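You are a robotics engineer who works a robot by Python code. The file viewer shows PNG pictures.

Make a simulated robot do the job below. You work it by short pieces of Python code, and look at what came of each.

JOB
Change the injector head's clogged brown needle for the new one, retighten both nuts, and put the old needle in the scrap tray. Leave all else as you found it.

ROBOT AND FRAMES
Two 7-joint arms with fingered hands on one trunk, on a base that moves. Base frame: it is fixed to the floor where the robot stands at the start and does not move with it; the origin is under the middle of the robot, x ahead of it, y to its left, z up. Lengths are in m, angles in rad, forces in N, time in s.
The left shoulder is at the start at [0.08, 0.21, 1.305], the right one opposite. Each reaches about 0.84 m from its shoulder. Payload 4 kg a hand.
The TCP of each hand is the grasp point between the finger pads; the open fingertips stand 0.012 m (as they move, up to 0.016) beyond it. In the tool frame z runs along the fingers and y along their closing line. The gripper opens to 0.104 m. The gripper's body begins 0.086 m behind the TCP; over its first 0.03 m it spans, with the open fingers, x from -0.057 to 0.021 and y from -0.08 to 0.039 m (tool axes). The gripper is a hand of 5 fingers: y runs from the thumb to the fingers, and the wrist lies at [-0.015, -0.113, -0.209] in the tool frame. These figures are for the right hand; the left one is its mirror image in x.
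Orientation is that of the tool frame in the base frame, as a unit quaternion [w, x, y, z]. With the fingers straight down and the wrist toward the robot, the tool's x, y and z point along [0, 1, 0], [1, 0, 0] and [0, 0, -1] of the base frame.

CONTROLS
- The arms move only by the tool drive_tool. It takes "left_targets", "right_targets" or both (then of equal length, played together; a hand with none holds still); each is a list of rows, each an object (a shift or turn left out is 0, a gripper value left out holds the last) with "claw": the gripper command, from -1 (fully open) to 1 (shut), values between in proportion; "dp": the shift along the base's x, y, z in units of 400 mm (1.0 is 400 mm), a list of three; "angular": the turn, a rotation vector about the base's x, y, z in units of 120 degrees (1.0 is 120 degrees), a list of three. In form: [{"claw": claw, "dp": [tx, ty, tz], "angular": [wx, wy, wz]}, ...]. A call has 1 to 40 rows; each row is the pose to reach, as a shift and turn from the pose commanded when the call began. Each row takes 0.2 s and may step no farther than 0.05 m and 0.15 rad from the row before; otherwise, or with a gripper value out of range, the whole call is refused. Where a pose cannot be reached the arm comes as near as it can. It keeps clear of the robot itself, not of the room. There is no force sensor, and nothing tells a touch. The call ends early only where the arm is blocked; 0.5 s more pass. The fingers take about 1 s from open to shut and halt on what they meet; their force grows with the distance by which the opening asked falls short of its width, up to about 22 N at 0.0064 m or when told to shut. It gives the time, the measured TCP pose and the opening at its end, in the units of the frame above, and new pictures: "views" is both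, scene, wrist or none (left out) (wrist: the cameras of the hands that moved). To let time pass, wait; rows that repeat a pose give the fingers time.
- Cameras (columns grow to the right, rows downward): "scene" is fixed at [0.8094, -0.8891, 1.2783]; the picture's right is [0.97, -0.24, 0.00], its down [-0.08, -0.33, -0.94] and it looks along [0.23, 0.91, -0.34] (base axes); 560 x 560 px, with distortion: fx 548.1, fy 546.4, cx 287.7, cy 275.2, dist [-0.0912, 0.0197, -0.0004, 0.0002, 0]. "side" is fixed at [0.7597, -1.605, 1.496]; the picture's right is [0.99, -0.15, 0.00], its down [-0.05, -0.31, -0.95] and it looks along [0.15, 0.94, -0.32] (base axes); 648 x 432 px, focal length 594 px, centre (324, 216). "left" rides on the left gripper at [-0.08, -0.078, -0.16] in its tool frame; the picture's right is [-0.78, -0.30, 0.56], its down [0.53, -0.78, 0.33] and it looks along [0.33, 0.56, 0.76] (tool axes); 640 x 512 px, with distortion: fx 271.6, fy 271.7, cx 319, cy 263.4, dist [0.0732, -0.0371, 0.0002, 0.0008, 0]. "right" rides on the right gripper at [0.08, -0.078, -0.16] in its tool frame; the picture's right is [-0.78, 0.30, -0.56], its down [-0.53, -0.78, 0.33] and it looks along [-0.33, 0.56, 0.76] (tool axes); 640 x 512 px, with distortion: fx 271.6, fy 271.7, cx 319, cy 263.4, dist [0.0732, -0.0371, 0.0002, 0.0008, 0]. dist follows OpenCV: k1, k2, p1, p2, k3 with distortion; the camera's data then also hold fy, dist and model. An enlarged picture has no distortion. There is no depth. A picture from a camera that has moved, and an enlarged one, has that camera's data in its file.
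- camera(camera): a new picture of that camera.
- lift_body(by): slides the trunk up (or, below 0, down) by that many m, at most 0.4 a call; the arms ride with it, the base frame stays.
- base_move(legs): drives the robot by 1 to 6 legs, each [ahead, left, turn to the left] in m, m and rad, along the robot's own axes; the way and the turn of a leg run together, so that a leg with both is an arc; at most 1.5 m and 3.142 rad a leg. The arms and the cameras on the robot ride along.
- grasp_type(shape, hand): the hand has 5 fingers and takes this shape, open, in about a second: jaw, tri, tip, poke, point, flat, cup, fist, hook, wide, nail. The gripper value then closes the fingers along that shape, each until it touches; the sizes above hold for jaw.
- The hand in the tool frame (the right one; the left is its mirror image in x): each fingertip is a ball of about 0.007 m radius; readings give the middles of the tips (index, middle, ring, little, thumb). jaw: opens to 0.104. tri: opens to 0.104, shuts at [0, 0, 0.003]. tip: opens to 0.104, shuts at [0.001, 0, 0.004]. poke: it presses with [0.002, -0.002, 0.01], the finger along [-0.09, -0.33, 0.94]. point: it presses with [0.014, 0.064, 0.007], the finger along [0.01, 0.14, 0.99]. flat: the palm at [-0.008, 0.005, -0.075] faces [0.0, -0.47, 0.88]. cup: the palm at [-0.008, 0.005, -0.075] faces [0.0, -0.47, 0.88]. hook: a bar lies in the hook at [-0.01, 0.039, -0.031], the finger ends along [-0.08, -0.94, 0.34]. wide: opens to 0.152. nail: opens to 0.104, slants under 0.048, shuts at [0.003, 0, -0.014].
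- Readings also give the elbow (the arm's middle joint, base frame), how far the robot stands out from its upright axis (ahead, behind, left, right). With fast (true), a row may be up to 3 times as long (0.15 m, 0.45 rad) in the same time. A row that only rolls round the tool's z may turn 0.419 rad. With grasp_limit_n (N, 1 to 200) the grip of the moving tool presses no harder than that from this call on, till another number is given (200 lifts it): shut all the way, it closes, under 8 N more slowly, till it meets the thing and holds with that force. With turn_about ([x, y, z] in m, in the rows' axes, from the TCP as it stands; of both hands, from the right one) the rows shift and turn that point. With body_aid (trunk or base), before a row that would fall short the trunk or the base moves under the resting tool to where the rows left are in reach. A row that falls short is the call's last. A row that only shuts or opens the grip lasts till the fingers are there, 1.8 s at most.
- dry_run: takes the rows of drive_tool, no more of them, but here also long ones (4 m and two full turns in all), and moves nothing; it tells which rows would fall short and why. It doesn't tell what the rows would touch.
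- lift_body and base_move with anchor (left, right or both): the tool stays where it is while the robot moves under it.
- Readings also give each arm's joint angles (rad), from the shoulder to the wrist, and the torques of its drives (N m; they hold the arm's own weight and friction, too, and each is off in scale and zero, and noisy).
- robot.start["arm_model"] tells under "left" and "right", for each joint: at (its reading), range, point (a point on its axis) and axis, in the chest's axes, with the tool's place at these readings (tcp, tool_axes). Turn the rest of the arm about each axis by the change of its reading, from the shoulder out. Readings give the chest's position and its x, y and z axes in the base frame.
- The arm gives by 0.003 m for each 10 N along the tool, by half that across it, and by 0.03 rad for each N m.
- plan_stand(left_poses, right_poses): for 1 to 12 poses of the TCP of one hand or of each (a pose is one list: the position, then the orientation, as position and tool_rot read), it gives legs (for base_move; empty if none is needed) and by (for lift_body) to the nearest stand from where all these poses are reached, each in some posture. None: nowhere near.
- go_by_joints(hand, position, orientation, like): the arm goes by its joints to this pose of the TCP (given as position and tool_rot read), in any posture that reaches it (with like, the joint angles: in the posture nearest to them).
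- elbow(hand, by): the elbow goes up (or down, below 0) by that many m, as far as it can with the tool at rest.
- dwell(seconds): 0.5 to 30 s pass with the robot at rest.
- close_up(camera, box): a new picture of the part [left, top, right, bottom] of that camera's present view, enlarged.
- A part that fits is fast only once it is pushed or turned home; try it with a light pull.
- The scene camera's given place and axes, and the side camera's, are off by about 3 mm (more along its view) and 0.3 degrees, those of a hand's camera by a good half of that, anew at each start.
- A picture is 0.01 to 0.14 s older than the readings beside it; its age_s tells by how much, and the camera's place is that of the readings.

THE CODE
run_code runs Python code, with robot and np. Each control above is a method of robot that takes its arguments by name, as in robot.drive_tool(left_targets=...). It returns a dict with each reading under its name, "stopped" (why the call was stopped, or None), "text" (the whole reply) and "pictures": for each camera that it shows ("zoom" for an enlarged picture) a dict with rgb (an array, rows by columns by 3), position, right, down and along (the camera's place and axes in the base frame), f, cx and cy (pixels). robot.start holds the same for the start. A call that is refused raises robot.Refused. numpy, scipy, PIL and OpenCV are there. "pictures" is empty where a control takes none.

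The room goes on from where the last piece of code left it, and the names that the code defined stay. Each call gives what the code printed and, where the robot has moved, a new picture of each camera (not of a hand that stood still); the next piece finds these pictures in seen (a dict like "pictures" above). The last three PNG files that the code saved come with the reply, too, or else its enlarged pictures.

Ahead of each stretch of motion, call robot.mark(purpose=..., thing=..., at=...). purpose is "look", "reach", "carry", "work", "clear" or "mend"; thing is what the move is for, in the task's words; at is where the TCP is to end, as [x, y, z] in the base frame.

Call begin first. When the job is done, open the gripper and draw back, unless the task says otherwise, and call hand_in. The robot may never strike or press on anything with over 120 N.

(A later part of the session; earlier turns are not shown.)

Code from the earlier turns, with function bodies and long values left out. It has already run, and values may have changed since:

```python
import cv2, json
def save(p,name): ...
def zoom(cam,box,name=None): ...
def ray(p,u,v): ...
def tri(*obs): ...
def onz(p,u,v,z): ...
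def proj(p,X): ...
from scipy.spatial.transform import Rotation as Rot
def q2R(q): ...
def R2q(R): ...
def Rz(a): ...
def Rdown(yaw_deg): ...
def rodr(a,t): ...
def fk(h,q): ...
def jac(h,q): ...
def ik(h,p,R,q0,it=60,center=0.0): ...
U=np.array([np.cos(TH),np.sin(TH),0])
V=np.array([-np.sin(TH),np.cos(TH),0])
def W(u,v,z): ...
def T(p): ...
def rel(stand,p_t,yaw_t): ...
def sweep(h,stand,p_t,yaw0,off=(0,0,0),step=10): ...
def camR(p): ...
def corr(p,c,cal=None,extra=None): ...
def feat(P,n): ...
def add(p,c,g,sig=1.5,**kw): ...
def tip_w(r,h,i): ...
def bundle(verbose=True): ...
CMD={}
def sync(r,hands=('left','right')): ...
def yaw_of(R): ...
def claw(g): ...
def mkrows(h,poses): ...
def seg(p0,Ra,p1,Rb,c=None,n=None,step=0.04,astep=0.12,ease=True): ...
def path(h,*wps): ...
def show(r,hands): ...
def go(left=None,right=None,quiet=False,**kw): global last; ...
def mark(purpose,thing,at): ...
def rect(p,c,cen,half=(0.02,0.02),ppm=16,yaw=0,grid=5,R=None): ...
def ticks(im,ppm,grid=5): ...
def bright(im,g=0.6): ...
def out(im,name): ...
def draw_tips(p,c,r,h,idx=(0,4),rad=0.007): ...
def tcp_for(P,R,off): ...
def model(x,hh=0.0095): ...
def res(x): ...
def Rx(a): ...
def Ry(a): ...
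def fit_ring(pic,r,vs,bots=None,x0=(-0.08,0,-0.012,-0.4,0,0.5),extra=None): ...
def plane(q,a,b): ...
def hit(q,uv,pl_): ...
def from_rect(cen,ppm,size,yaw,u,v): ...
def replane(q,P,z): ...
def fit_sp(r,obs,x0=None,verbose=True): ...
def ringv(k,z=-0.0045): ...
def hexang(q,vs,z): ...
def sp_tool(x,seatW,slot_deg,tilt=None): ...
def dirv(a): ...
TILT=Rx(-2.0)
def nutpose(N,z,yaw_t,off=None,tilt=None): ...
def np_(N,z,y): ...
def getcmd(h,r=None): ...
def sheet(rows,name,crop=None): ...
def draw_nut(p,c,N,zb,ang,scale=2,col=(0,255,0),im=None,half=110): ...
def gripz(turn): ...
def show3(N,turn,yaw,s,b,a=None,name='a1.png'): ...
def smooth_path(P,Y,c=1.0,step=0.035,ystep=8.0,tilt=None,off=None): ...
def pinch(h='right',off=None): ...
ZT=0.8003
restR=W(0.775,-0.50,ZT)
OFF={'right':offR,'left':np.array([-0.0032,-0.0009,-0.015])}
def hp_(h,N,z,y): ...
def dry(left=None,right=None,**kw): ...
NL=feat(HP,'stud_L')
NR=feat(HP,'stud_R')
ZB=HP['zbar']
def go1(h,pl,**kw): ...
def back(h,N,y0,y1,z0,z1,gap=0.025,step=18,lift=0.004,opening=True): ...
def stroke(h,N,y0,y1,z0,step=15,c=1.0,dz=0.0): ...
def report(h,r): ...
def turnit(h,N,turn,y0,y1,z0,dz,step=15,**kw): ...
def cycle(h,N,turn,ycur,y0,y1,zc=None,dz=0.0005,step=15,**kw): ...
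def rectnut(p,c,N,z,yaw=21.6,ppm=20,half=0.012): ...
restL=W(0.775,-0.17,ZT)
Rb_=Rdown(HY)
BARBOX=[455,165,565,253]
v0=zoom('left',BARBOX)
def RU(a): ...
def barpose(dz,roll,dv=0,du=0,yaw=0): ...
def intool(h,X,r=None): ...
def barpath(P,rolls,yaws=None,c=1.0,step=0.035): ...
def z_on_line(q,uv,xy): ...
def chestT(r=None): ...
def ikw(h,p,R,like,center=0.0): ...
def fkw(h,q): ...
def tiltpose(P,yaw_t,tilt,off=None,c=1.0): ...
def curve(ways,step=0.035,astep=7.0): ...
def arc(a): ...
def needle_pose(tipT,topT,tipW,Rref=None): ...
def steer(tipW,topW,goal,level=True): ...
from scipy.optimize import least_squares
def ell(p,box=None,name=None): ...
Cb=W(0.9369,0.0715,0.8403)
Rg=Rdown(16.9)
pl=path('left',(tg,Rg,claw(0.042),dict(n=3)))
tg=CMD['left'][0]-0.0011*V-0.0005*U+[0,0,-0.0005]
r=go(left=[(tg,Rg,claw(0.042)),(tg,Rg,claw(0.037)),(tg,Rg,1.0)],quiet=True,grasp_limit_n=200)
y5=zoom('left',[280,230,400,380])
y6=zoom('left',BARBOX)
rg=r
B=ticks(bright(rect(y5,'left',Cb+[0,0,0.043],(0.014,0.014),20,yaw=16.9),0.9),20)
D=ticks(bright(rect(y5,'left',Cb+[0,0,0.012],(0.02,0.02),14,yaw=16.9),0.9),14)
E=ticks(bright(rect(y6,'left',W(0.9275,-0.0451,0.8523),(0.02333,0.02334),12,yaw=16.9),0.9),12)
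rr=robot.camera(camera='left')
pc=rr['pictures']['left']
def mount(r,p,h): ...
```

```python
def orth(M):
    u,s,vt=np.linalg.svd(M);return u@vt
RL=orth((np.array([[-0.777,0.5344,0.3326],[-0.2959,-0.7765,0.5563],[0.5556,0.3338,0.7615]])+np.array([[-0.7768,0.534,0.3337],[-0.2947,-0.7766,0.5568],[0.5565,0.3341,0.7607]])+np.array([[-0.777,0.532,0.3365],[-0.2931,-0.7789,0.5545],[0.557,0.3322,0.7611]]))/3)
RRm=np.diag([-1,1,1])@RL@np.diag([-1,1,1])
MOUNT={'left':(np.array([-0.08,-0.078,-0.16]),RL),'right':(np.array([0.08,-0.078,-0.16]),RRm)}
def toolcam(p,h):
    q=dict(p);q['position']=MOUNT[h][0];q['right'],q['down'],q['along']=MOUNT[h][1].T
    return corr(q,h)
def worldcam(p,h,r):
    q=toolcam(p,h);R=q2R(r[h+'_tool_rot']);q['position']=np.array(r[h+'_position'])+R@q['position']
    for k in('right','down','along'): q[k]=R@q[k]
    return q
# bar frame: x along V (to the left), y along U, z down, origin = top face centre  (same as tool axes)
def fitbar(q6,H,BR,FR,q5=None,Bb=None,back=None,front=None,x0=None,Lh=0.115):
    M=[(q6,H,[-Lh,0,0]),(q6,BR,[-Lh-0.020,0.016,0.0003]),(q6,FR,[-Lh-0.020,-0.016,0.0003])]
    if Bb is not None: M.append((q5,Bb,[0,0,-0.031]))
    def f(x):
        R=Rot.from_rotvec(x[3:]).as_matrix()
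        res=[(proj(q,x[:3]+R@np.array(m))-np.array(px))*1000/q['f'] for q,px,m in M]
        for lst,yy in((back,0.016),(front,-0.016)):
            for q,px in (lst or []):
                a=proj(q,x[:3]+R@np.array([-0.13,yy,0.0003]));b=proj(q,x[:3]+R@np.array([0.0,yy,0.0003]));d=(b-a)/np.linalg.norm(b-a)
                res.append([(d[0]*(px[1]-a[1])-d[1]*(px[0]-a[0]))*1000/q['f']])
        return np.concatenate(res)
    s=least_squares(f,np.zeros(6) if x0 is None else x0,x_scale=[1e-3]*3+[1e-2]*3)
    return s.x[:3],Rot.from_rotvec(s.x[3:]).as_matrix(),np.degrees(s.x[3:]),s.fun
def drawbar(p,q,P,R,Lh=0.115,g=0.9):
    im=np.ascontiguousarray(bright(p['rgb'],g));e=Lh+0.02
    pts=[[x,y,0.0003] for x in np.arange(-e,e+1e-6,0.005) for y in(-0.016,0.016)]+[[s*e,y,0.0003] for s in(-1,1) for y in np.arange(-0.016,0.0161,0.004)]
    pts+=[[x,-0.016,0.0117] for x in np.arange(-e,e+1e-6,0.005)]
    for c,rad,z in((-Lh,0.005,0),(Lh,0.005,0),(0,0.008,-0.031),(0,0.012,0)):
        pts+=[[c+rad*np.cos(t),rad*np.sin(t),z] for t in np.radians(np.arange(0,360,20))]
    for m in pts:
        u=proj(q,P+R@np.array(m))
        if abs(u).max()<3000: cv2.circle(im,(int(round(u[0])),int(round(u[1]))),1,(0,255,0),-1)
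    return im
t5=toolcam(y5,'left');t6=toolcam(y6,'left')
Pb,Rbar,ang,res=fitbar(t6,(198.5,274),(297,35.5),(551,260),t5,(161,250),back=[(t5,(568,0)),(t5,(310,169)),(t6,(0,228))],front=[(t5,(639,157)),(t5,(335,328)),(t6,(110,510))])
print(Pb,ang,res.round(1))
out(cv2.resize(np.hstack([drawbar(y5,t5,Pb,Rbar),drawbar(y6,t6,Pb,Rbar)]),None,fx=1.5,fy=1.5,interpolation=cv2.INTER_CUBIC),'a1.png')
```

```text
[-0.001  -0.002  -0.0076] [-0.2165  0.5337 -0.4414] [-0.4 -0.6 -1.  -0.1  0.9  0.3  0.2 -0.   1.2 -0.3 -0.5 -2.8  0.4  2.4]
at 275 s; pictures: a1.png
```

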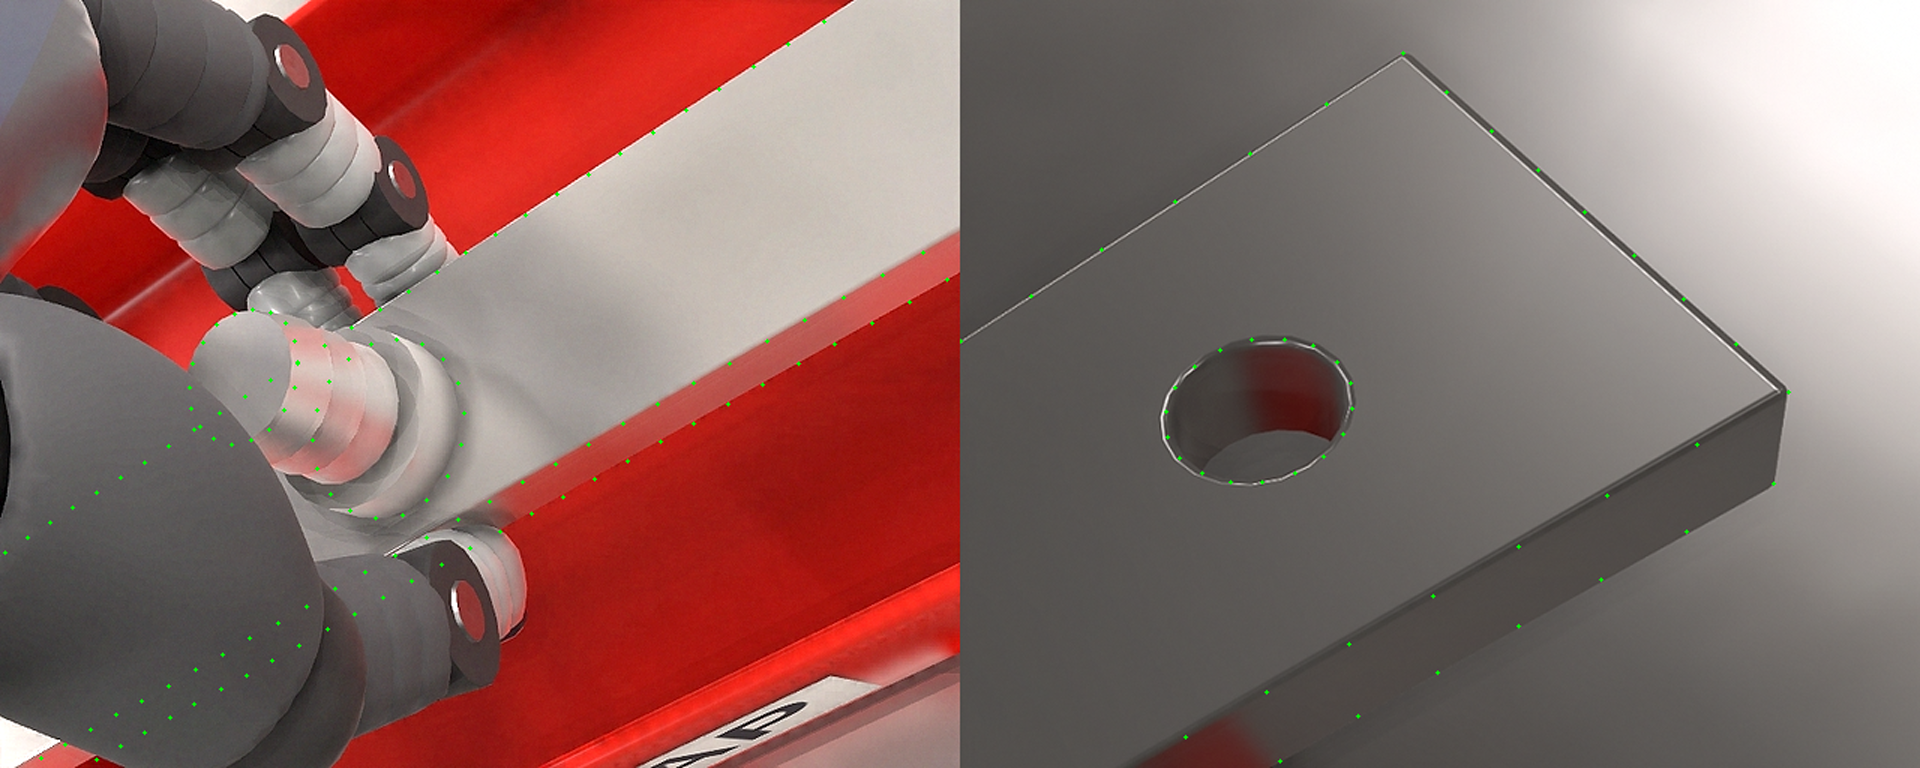

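```python
HCm=np.array([0.9445,0.0152,0])
p0=CMD['left'][0]+CMD['left'][1]@np.array([0,0,0.0035]);t0=T(p0)
e=T(HCm+0.001*V+0.002*U)
P=[p0,W(t0[0],t0[1],t0[2]+0.008),W(t0[0],t0[1],t0[2]+0.035),W(t0[0]-0.004,t0[1]-0.02,0.95),W(t0[0]-0.012,t0[1]-0.08,1.018),W(0.905,-0.10,1.035),W(e[0]+0.003,e[1]+0.06,1.032),W(e[0],e[1]+0.008,1.018),W(e[0],e[1],1.008),W(e[0],e[1],1.0035)]
pl=barpath(P,[0,0,-0.4,-0.8,-1,-1.2,-1.3,-1.3,-1.3,-1.3],[-4.7,-4.7,-4.7,-4.2,-3.2,-1.8,-0.5,-0.3,-0.3,-0.3])
print(len(pl),dry(left=pl))
for p,R,c in pl: print(T(p).round(3),end=' ')
```

```text
18 every row is in reach
[0.937 0.07  0.854] [0.937 0.07  0.881] [0.936 0.064 0.914] [0.934 0.052 0.948] [0.931 0.035 0.979] [0.928 0.011 1.008] [ 0.924 -0.016  1.024] [ 0.917 -0.048  1.032] [ 0.908 -0.083  1.038] [ 0.902 -0.117  1.038] [ 0.898 -0.152  1.038] [ 0.895 -0.187  1.038] [ 0.892 -0.222  1.037] [ 0.89  -0.256  1.036] [ 0.888 -0.293  1.032] [ 0.886 -0.323  1.021] [ 0.886 -0.331  1.011] [ 0.886 -0.331  1.007]
at 275 s; pictures: scene, side
```

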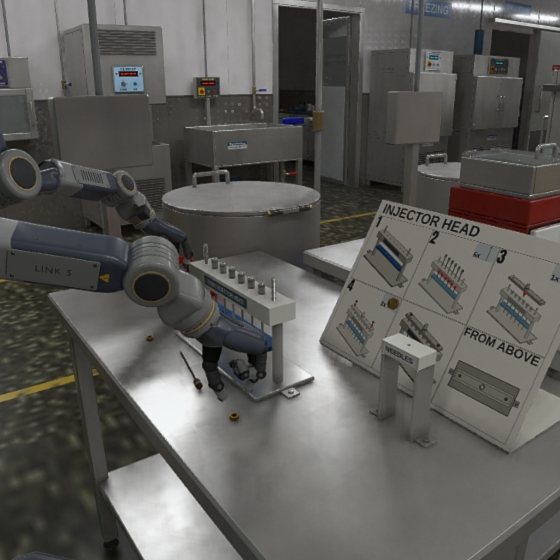

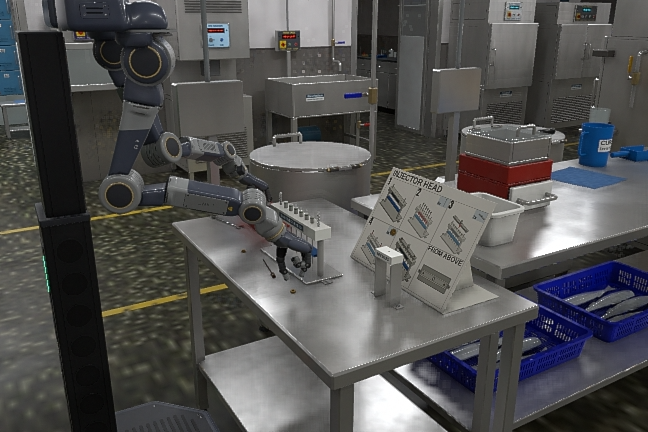

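```python
mark('carry','clamp bar',pl[-1][0])
SB=[188,215,294,321]
r=go(left=pl,quiet=True)
sA=zoom('scene',SB);l6=zoom('left',BARBOX);l5=zoom('left',[280,230,400,380]);rh=r
report('left',r);print(T(np.array(r['left_position'])),r['left_fingertips'])
out(cv2.resize(bright(sA['rgb'],0.8),None,fx=2,fy=2,interpolation=cv2.INTER_CUBIC),'a1.png')
out(np.hstack([bright(l5['rgb'],0.9),bright(l6['rgb'],0.9)]),'a2.png')
```

```text
err [-1.6 -0.8 -1.2] yaw -0.4 gap 0.024 tips [array([0.9656, 0.0144, 1.0022]), array([0.9248, 0.0085, 1.0031])] q 1.312 [-1.223, 0.625] tq7 0.07 chest 1.4059
[ 0.8846 -0.3311  1.0058] [[-0.0092, 0.0192, 0.0037], [0.0091, 0.0195, 0.004], [0.0252, -0.0034, -0.0659], [0.0375, -0.0047, -0.0709], [0.0001, -0.021, 0.0028]]
at 279 s; pictures: scene, left, side, a1.png, a2.png
```

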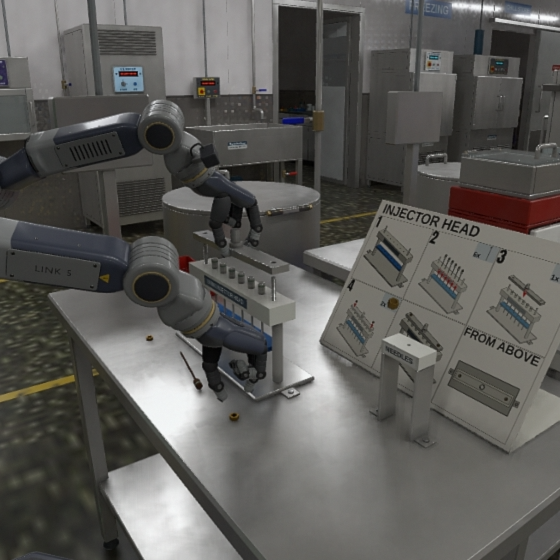

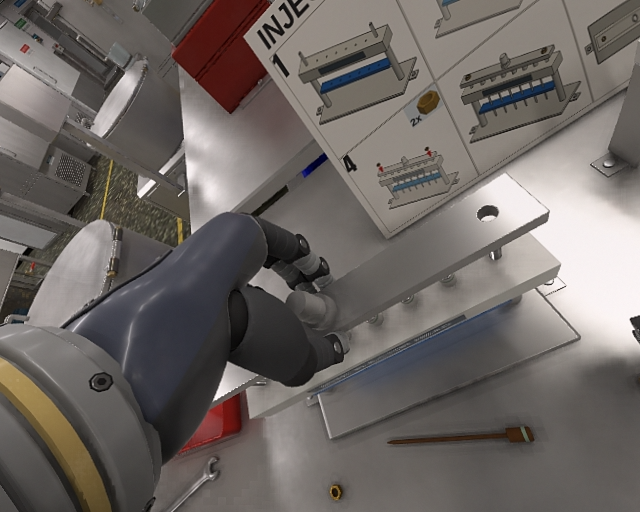

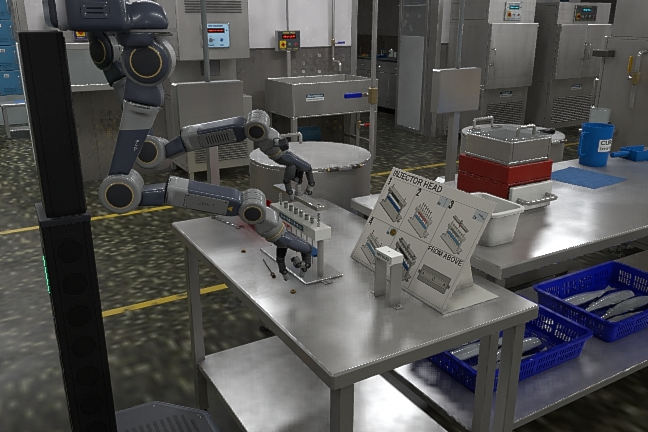

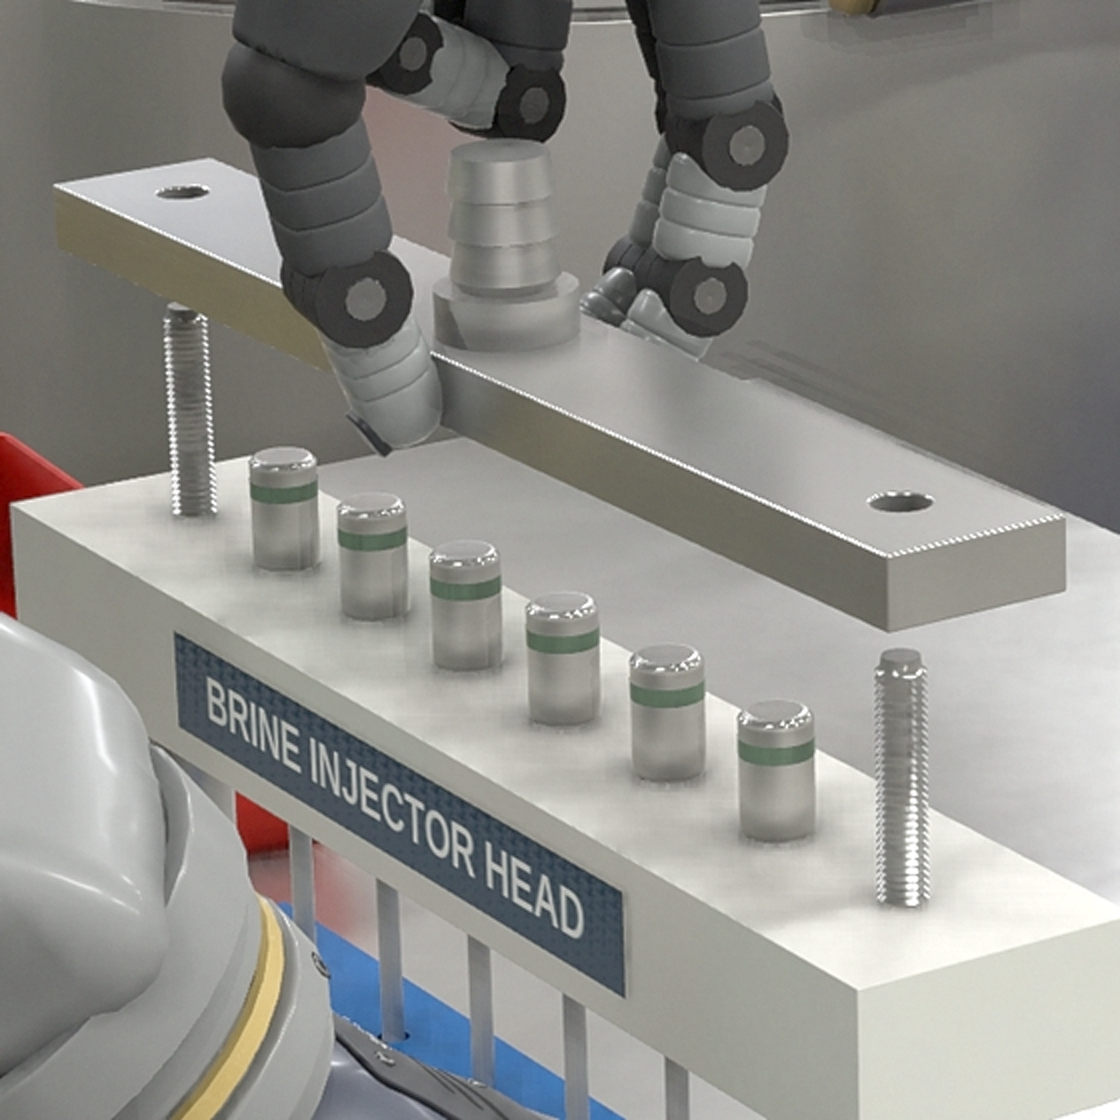

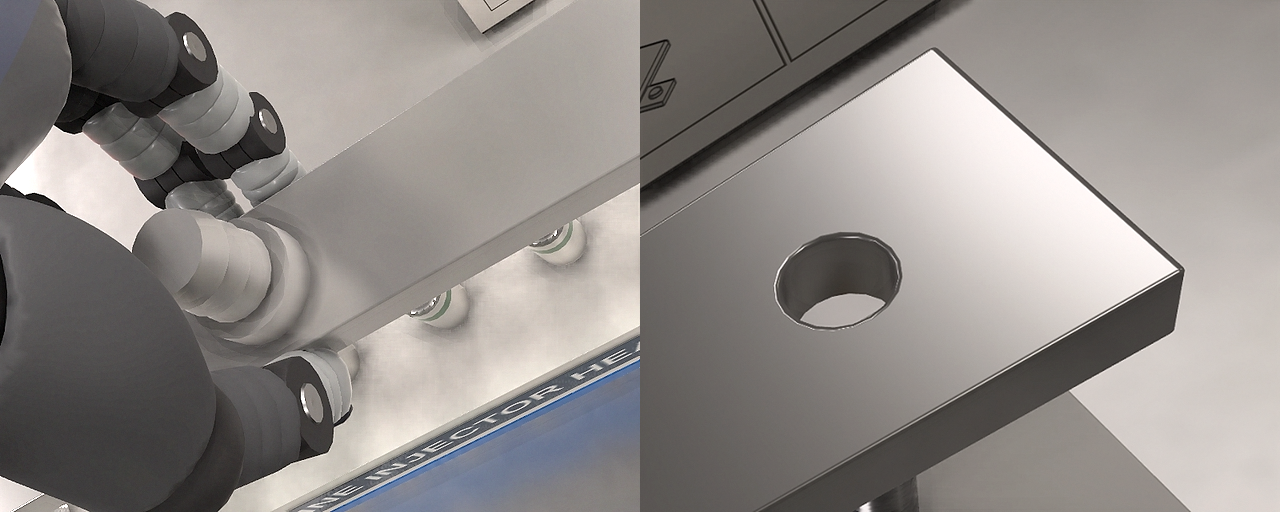

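```python
t5=toolcam(l5,'left');t6=toolcam(l6,'left')
Pb,Rbar,ang,res=fitbar(t6,(198.5,281),(293.5,47),(545,270),t5,(167,250),back=[(t5,(574,0)),(t5,(310,173)),(t6,(0,235))],front=[(t5,(639,158)),(t5,(345,322))])
print(Pb,ang,res.round(1))
R=q2R(rh['left_tool_rot']);P=np.array(rh['left_position'])
for s_,N in((-1,NR),(1,NL)):
    h=P+R@(Pb+Rbar@np.array([s_*0.115,0,0.012]));print('hole bottom',h.round(4),'minus stud (table)',(T(h-N)*1e3).round(1))
w6=worldcam(l6,'left',rh);qs=corr(sA,'scene')
print(tri((w6,198.5,281),(qs,899/2-0.25,501/2-0.25)))
im=drawbar(l6,t6,Pb,Rbar)
for z in np.arange(0.950,0.99,0.003):
    for t in np.radians(np.arange(0,360,30)):
        u=proj(w6,[NR[0]+0.004*np.cos(t),NR[1]+0.004*np.sin(t),z]);cv2.circle(im,(int(u[0]),int(u[1])),1,(255,0,0),-1)
im5=drawbar(l5,t5,Pb,Rbar);w5=worldcam(l5,'left',rh)
for k in range(6):
    c=HCm+ (k-2.5)*0.03*(np.array([-np.sin(np.radians(21.6)),np.cos(np.radians(21.6)),0]))
    for t in np.radians(np.arange(0,360,20)):
        u=proj(w5,[c[0]+0.006*np.cos(t),c[1]+0.006*np.sin(t),0.950]);cv2.circle(im5,(int(u[0]),int(u[1])),1,(255,0,0),-1)
out(cv2.resize(np.hstack([im5,im]),None,fx=1.5,fy=1.5,interpolation=cv2.INTER_CUBIC),'a1.png')
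for N in(NL,NR): print(proj(qs,N)*2+0.5,proj(qs,[N[0],N[1],0.95])*2+0.5)
```

```text
[-0.001  -0.0015 -0.0058] [-0.4129  0.744  -0.3805] [-1.1  0.1  0.  -0.4  0.7  0.4  0.2 -0.2  1.3 -1.4  0.1 -1.6  1.7]
hole bottom [ 0.9857 -0.0923  1.0007] minus stud (table) [-1.   0.4 11.1]
hole bottom [0.9011 0.1216 0.9986] minus stud (table) [-0.9  0.3  9. ]
(array([ 0.9859, -0.0923,  1.0137]), [0.7, 0.7])
[184.9463 306.3157] [195.4464 514.6478]
[902.1315 656.0171] [903.9349 901.0848]
at 279 s; pictures: a1.png
```

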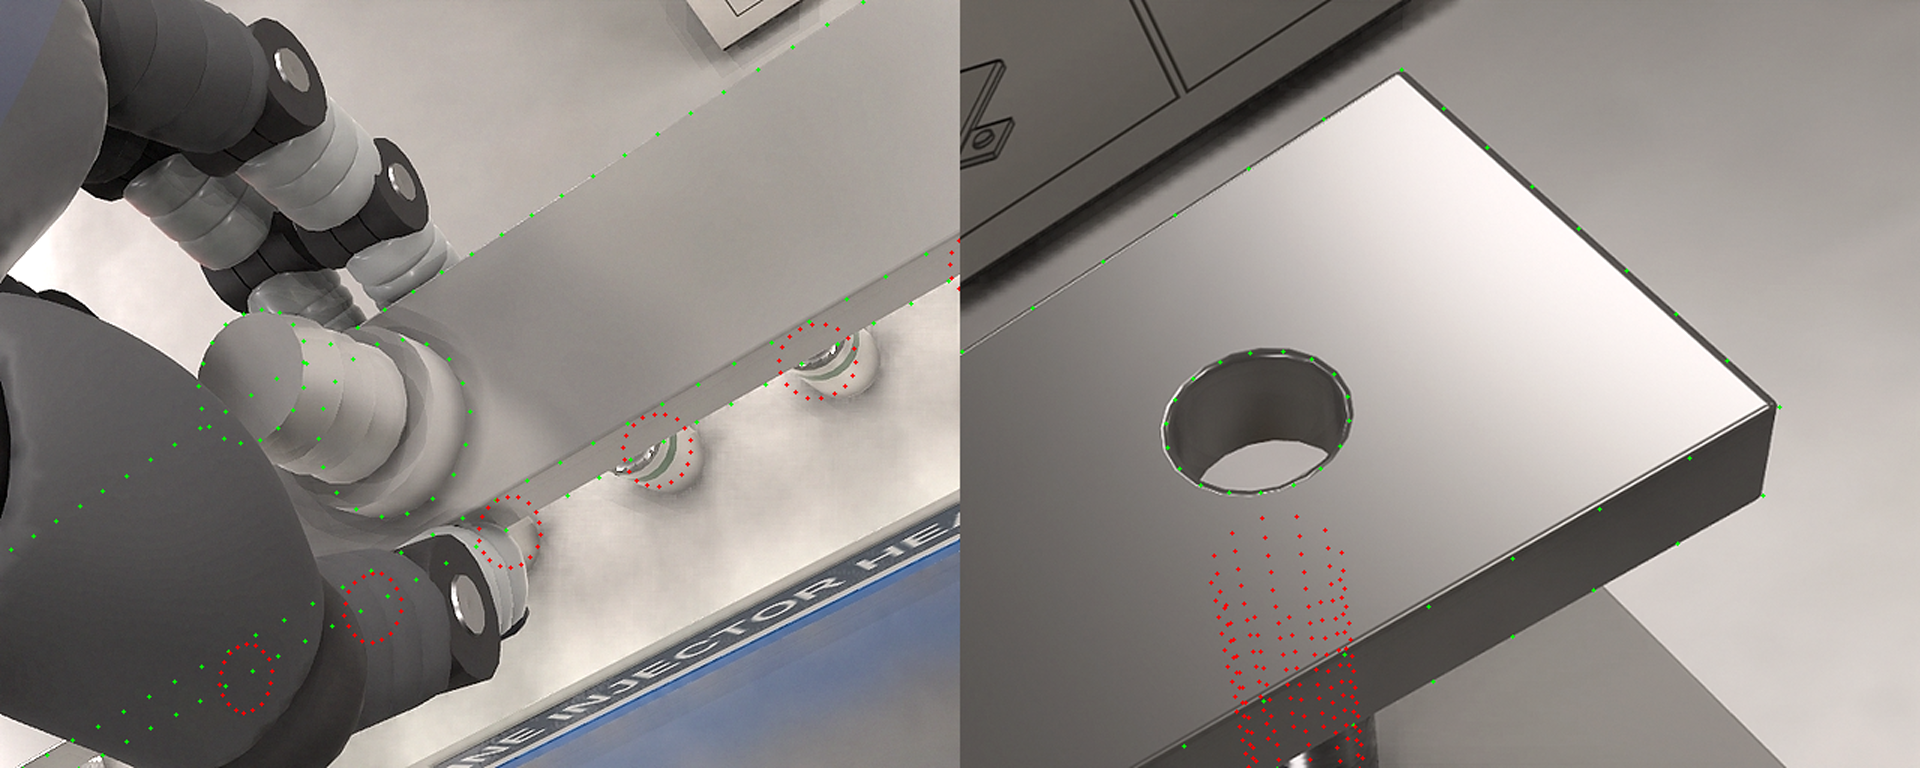

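```python
l7=zoom('left',[450,190,560,278])
t7=toolcam(l7,'left');w7=worldcam(l7,'left',rh)
im=drawbar(l7,t7,Pb,Rbar)
for z in np.arange(0.950,0.99,0.006):
    for t in np.radians(np.arange(0,360,15)):
        u=proj(w7,[NR[0]+0.004*np.cos(t),NR[1]+0.004*np.sin(t),z]);cv2.circle(im,(int(u[0]),int(u[1])),1,(255,0,0),-1)
out(cv2.resize(im,None,fx=2,fy=2,interpolation=cv2.INTER_CUBIC),'a1.png')
out(ticks(bright(rect(w7,None,[NR[0],NR[1],0.950],(0.03,0.03),12,yaw=21.6),0.8),12),'a2.png')
```

```text
at 279 s; pictures: a1.png, a2.png
```

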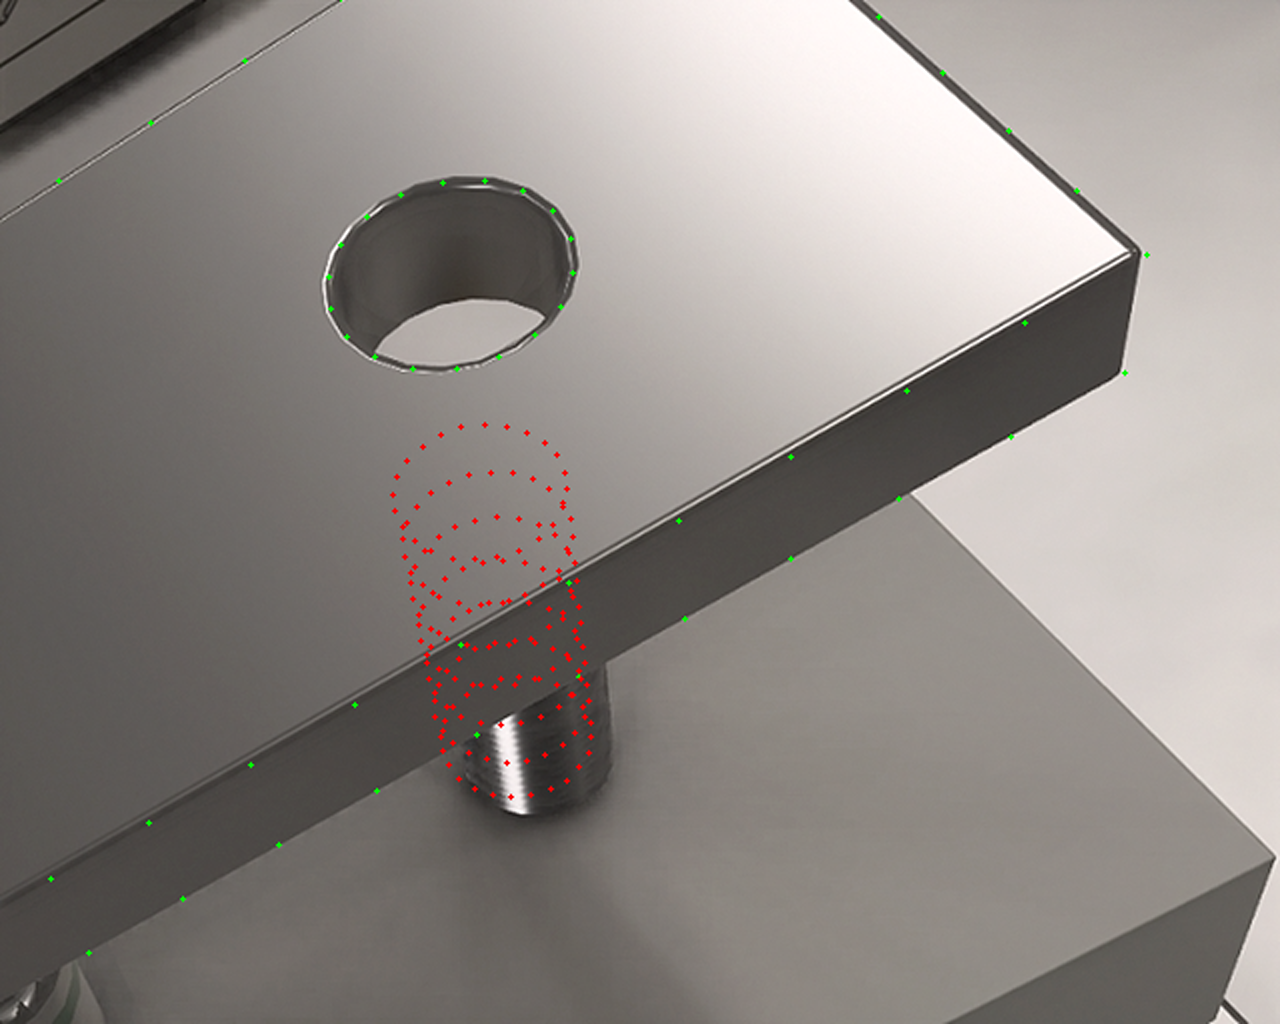

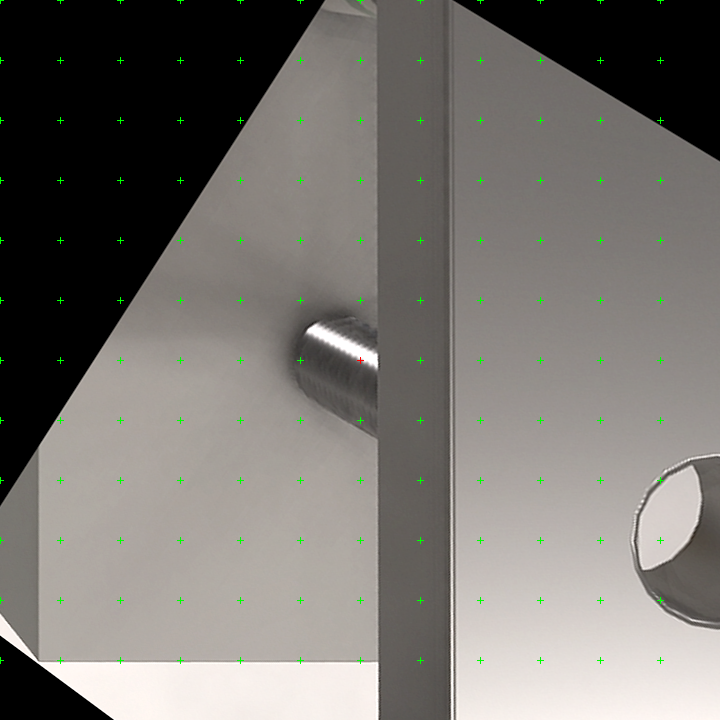

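```python
pv=CMD['left'][0]+CMD['left'][1]@np.array([0,0,0.0035])
def bp(P,roll,yaw,c=1.0):
    R=Rz(np.radians(yaw))@RU(roll)@Rb_;return (np.array(P)-R@np.array([0,0,0.0035]),R,c)
d=-0.0009*U-0.0007*V
pl=[bp(pv+d+[0,0,-0.003],-1.0,-0.25),bp(pv+d+[0,0,-0.007],-0.9,-0.25),bp(pv+d+[0,0,-0.010],-0.9,-0.25),bp(pv+d+[0,0,-0.013],-0.9,-0.25),bp(pv+d+[0,0,-0.016],-0.9,-0.25)]
mark('carry','clamp bar',pl[-1][0])
r=go(left=pl,quiet=True)
sA=zoom('scene',SB);l6=zoom('left',BARBOX);rh=r
report('left',r);print(T(np.array(r['left_position'])),r['left_fingertips'])
out(cv2.resize(bright(sA['rgb'],0.8),None,fx=2,fy=2,interpolation=cv2.INTER_CUBIC),'a1.png')
out(bright(l6['rgb'],0.9),'a2.png')
```

```text
err [ 0.  -0.5 -0.6] yaw -0.4 gap 0.024 tips [array([0.9666, 0.0137, 0.9868]), array([0.9258, 0.0079, 0.9876])] q 1.269 [-1.18, 0.656] tq7 0.1 chest 1.4059
[ 0.8853 -0.3322  0.9904] [[-0.0092, 0.0192, 0.0037], [0.0091, 0.0195, 0.004], [0.0252, -0.0034, -0.0659], [0.0375, -0.0047, -0.0709], [0.0001, -0.021, 0.0028]]
at 281 s; pictures: scene, left, side, a1.png, a2.png
```

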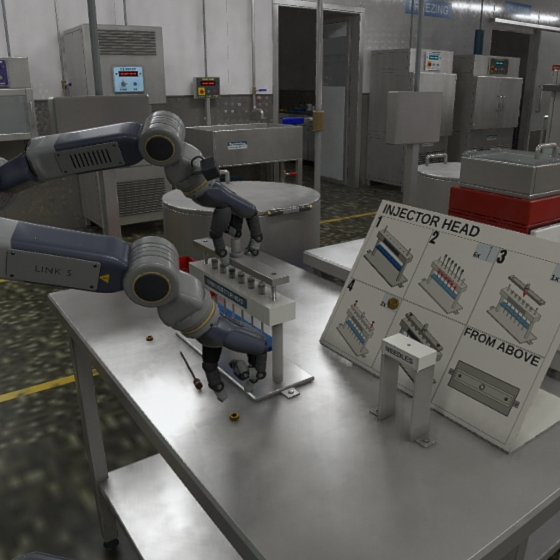

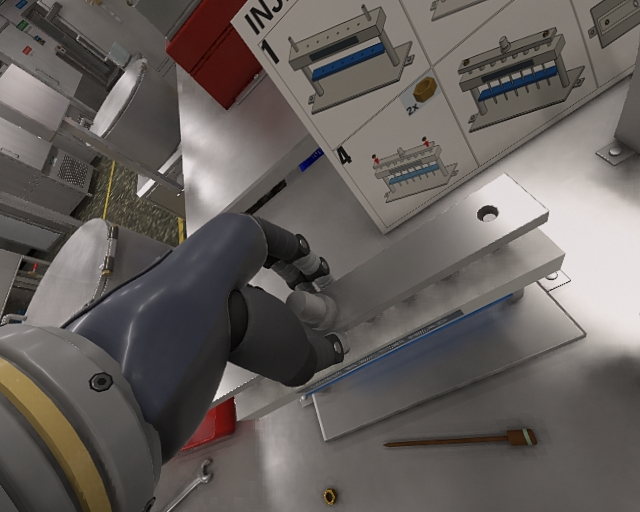

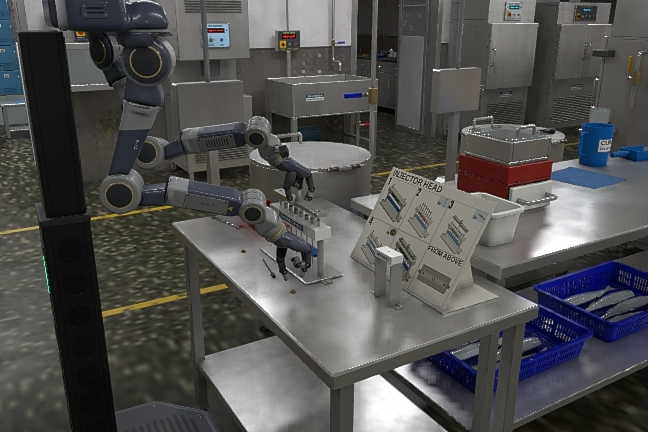

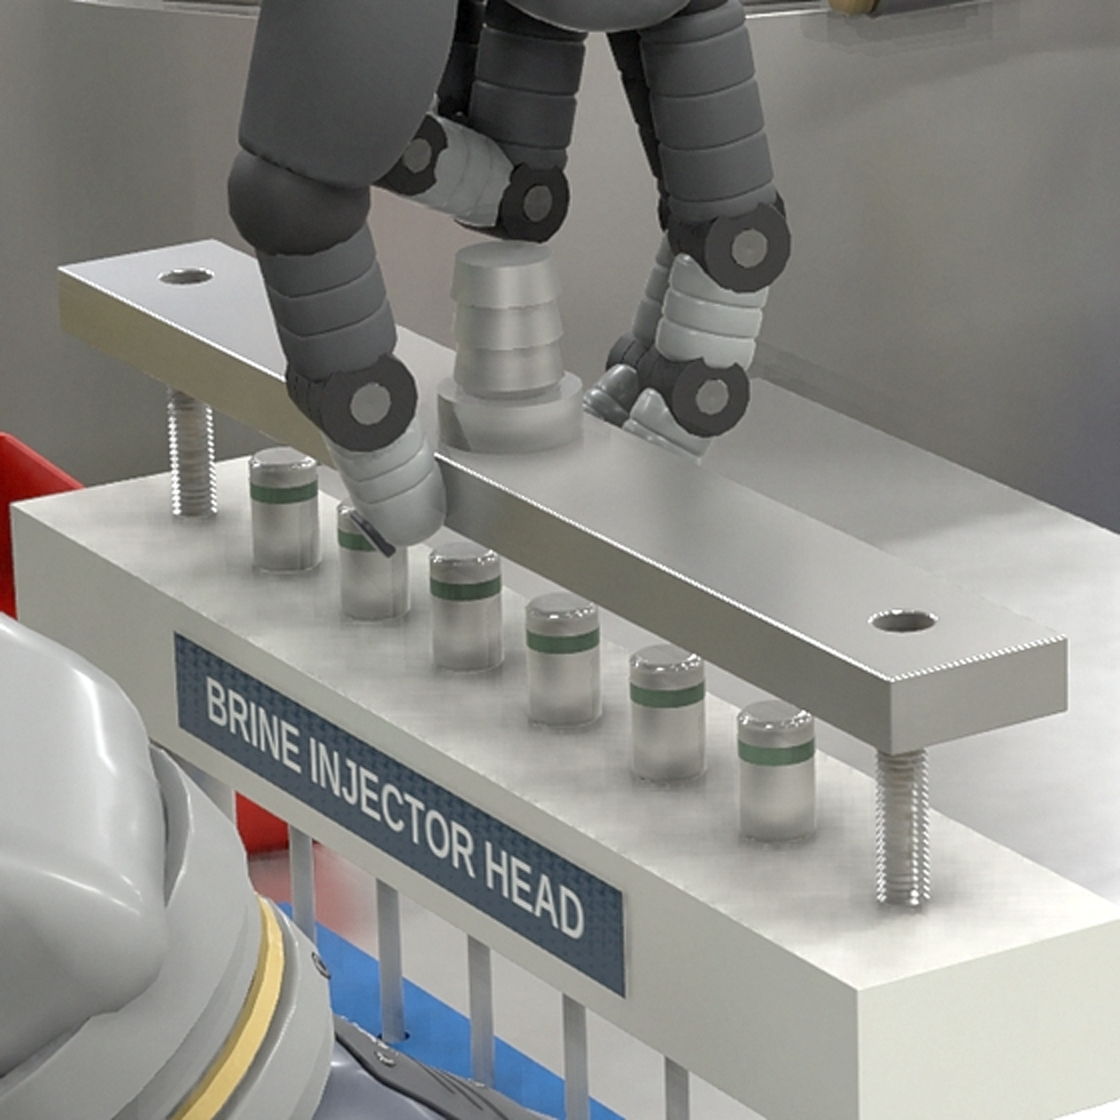

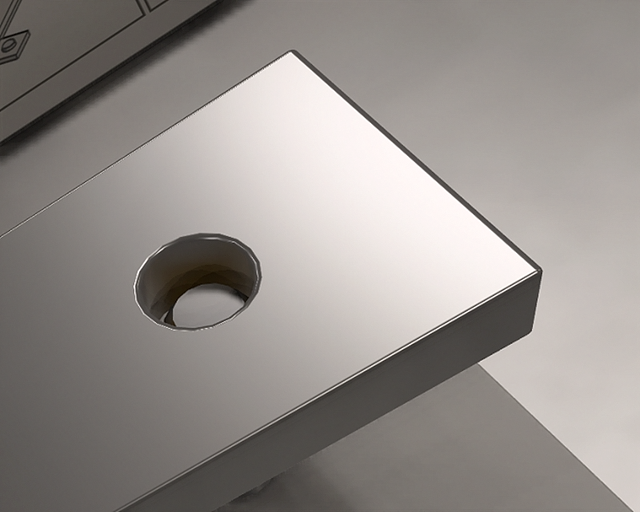

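```python
pv=CMD['left'][0]+CMD['left'][1]@np.array([0,0,0.0035])
pl=[bp(pv+[0,0,-z],-0.9,-0.25) for z in(0.004,0.008,0.012,0.015,0.017)]
mark('carry','clamp bar',pl[-1][0])
r=go(left=pl,quiet=True)
sA=zoom('scene',SB);l6=zoom('left',BARBOX);rh=r
report('left',r);print(T(np.array(r['left_position'])),r['left_fingertips'])
out(cv2.resize(bright(sA['rgb'],0.8),None,fx=2,fy=2,interpolation=cv2.INTER_CUBIC),'a1.png')
out(np.hstack([bright(l6['rgb'],0.9),bright(v0['rgb'],0.9)]),'a2.png')
qs=corr(sA,'scene')
for N in(NL,NR): print(proj(qs,[N[0],N[1],ZB])*2+0.5)
# nuts and needle seen from here
n1=zoom('left',[295,462,365,511]);n2=zoom('left',[380,380,560,500])
out(np.hstack([n1['rgb'],cv2.resize(n2['rgb'],(640,n1['rgb'].shape[0]))]),'a3.png')
```

```text
err [-0.7  0.7  3.4] yaw -0.2 gap 0.0239 tips [array([0.966 , 0.015 , 0.9739]), array([0.9251, 0.009 , 0.9745])] q 1.239 [-1.141, 0.681] tq7 -0.04 chest 1.4066
[ 0.885  -0.3308  0.9774] [[-0.0092, 0.0192, 0.0037], [0.0091, 0.0195, 0.004], [0.0252, -0.0034, -0.0659], [0.0375, -0.0047, -0.0709], [0.0001, -0.021, 0.0028]]
[186.9641 346.351 ]
[902.4788 703.2096]
at 282 s; pictures: scene, left, side, a1.png, a2.png, a3.png
```

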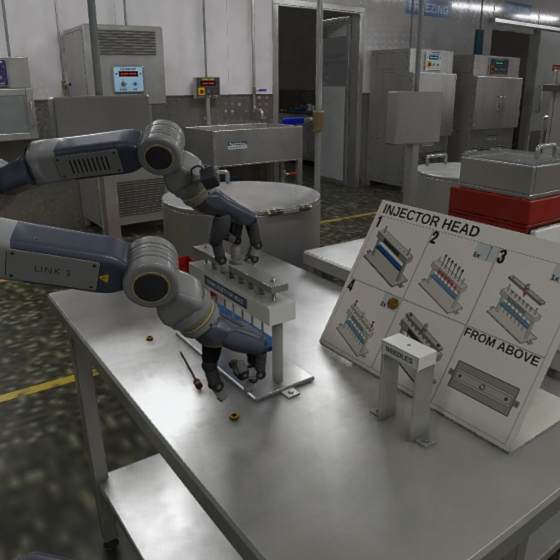

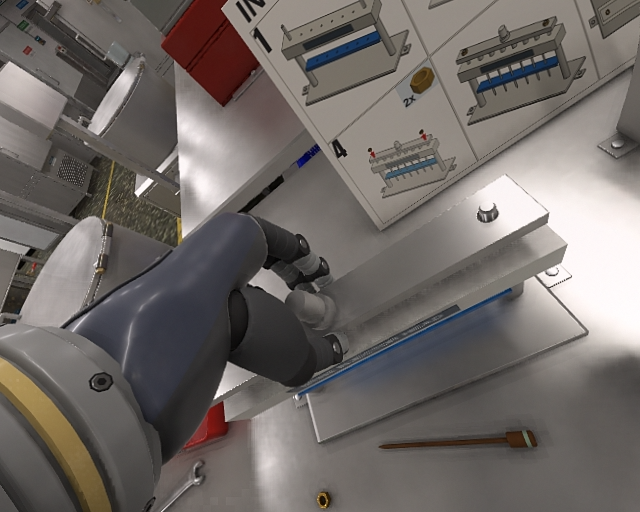

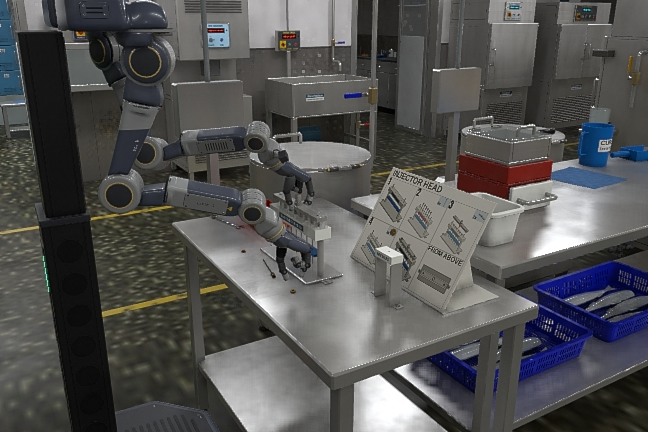

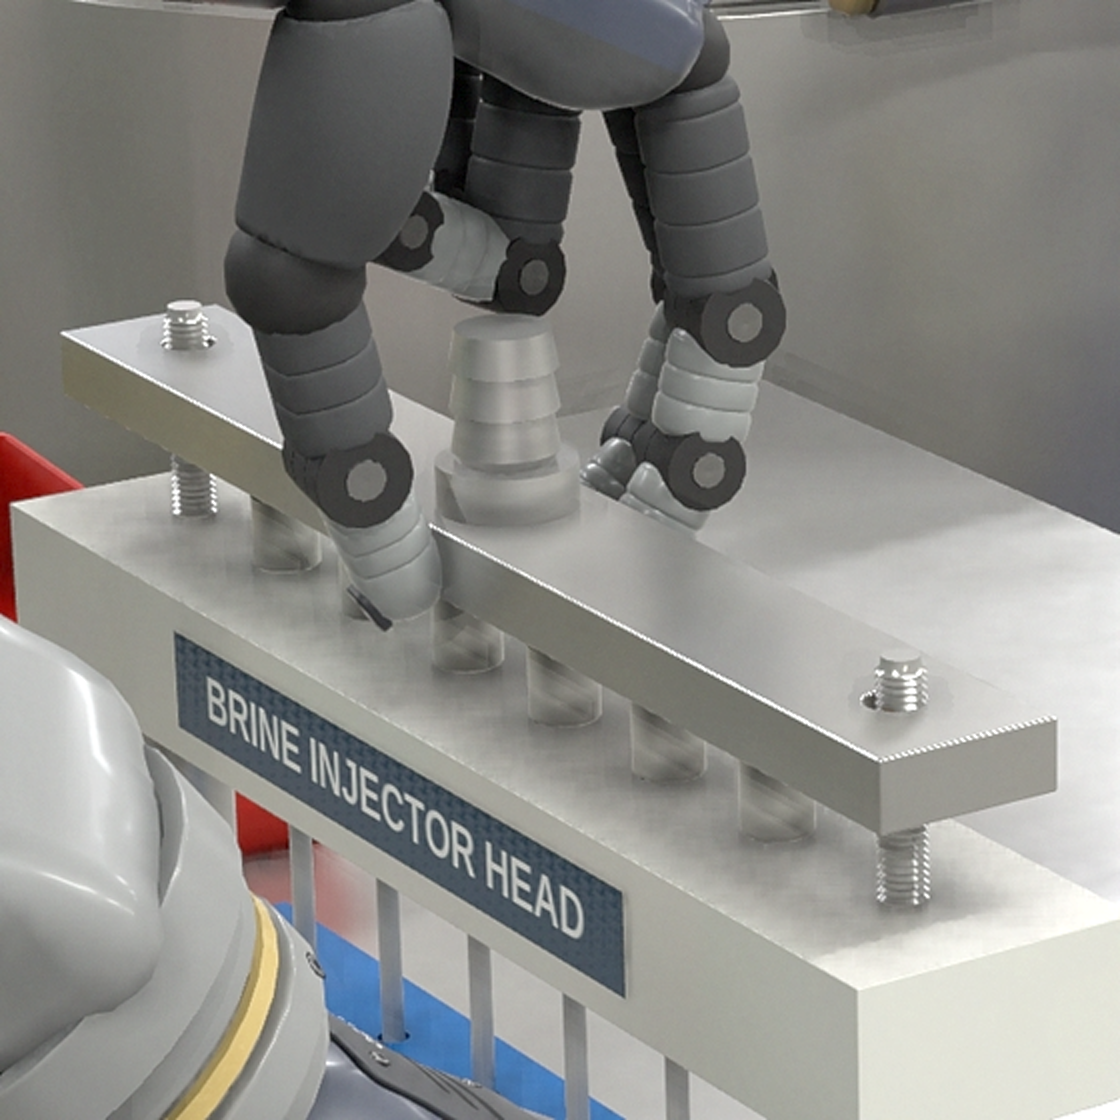

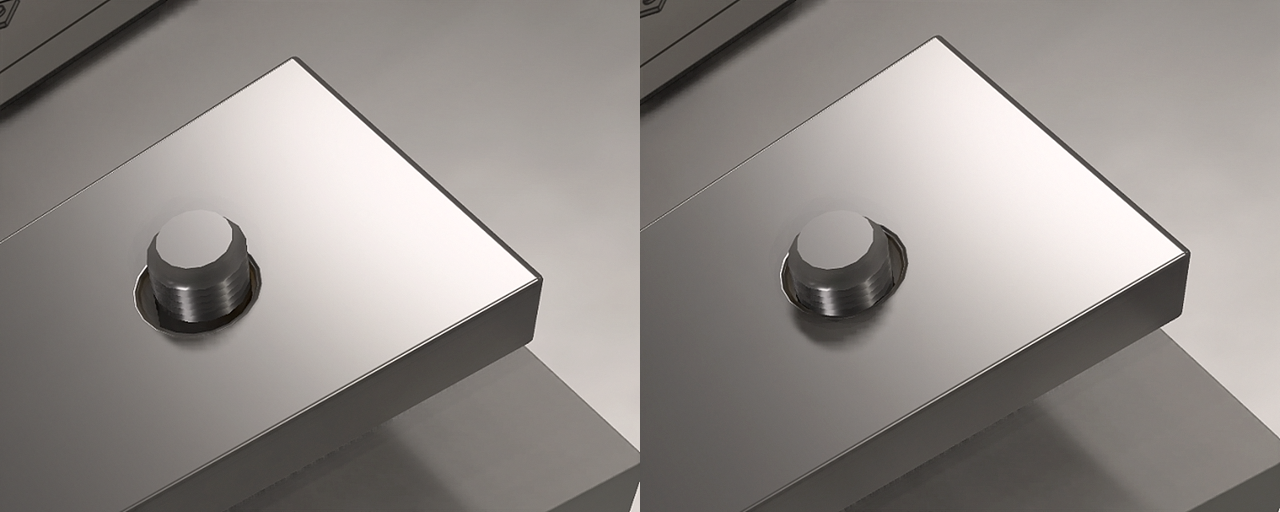

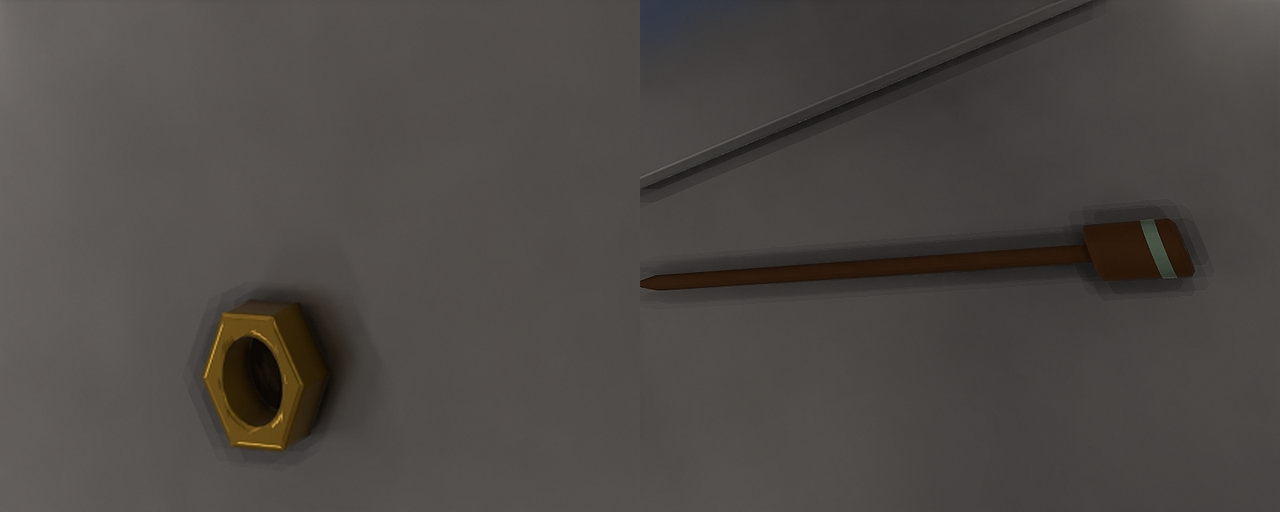

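```python
wn=worldcam(n1,'left',rh)
vs=[(223,311),(274,315),(302,384),(286,450),(232,446),(204,378)]
c,a,rad=hexang(wn,vs,ZT+0.0065);print(c,T(c),a,rad)
sL=zoom('scene',[105,295,198,388]);sR=zoom('scene',[188,370,281,463])
qL=corr(sL,'scene');print(proj(qL,c))
out(np.hstack([cv2.resize(bright(sL['rgb'],0.8)[180:340,190:350],(640,640),interpolation=cv2.INTER_CUBIC),cv2.resize(bright(sR['rgb'],0.8)[200:360,200:360],(640,640),interpolation=cv2.INTER_CUBIC)]),'a1.png')
pr=robot.camera(camera='right')['pictures']['right'];save(pr,'a2.png')
print(restR,restL,OFF,TILT)
```

```text
[0.7813 0.1264 0.8068] [ 0.7733 -0.1688  0.8068] -22.86550415578811 0.007483733267062289
[264.4296 246.0414]
[ 0.9043 -0.1812  0.8003] [0.7834 0.1259 0.8003] {'right': array([ 0.0035, -0.0009, -0.015 ]), 'left': array([-0.0026, -0.0009, -0.015 ])} [[ 1.     -0.      0.    ]
 [ 0.      0.9994  0.0349]
 [-0.     -0.0349  0.9994]]
at 282 s; pictures: a1.png, a2.png
```

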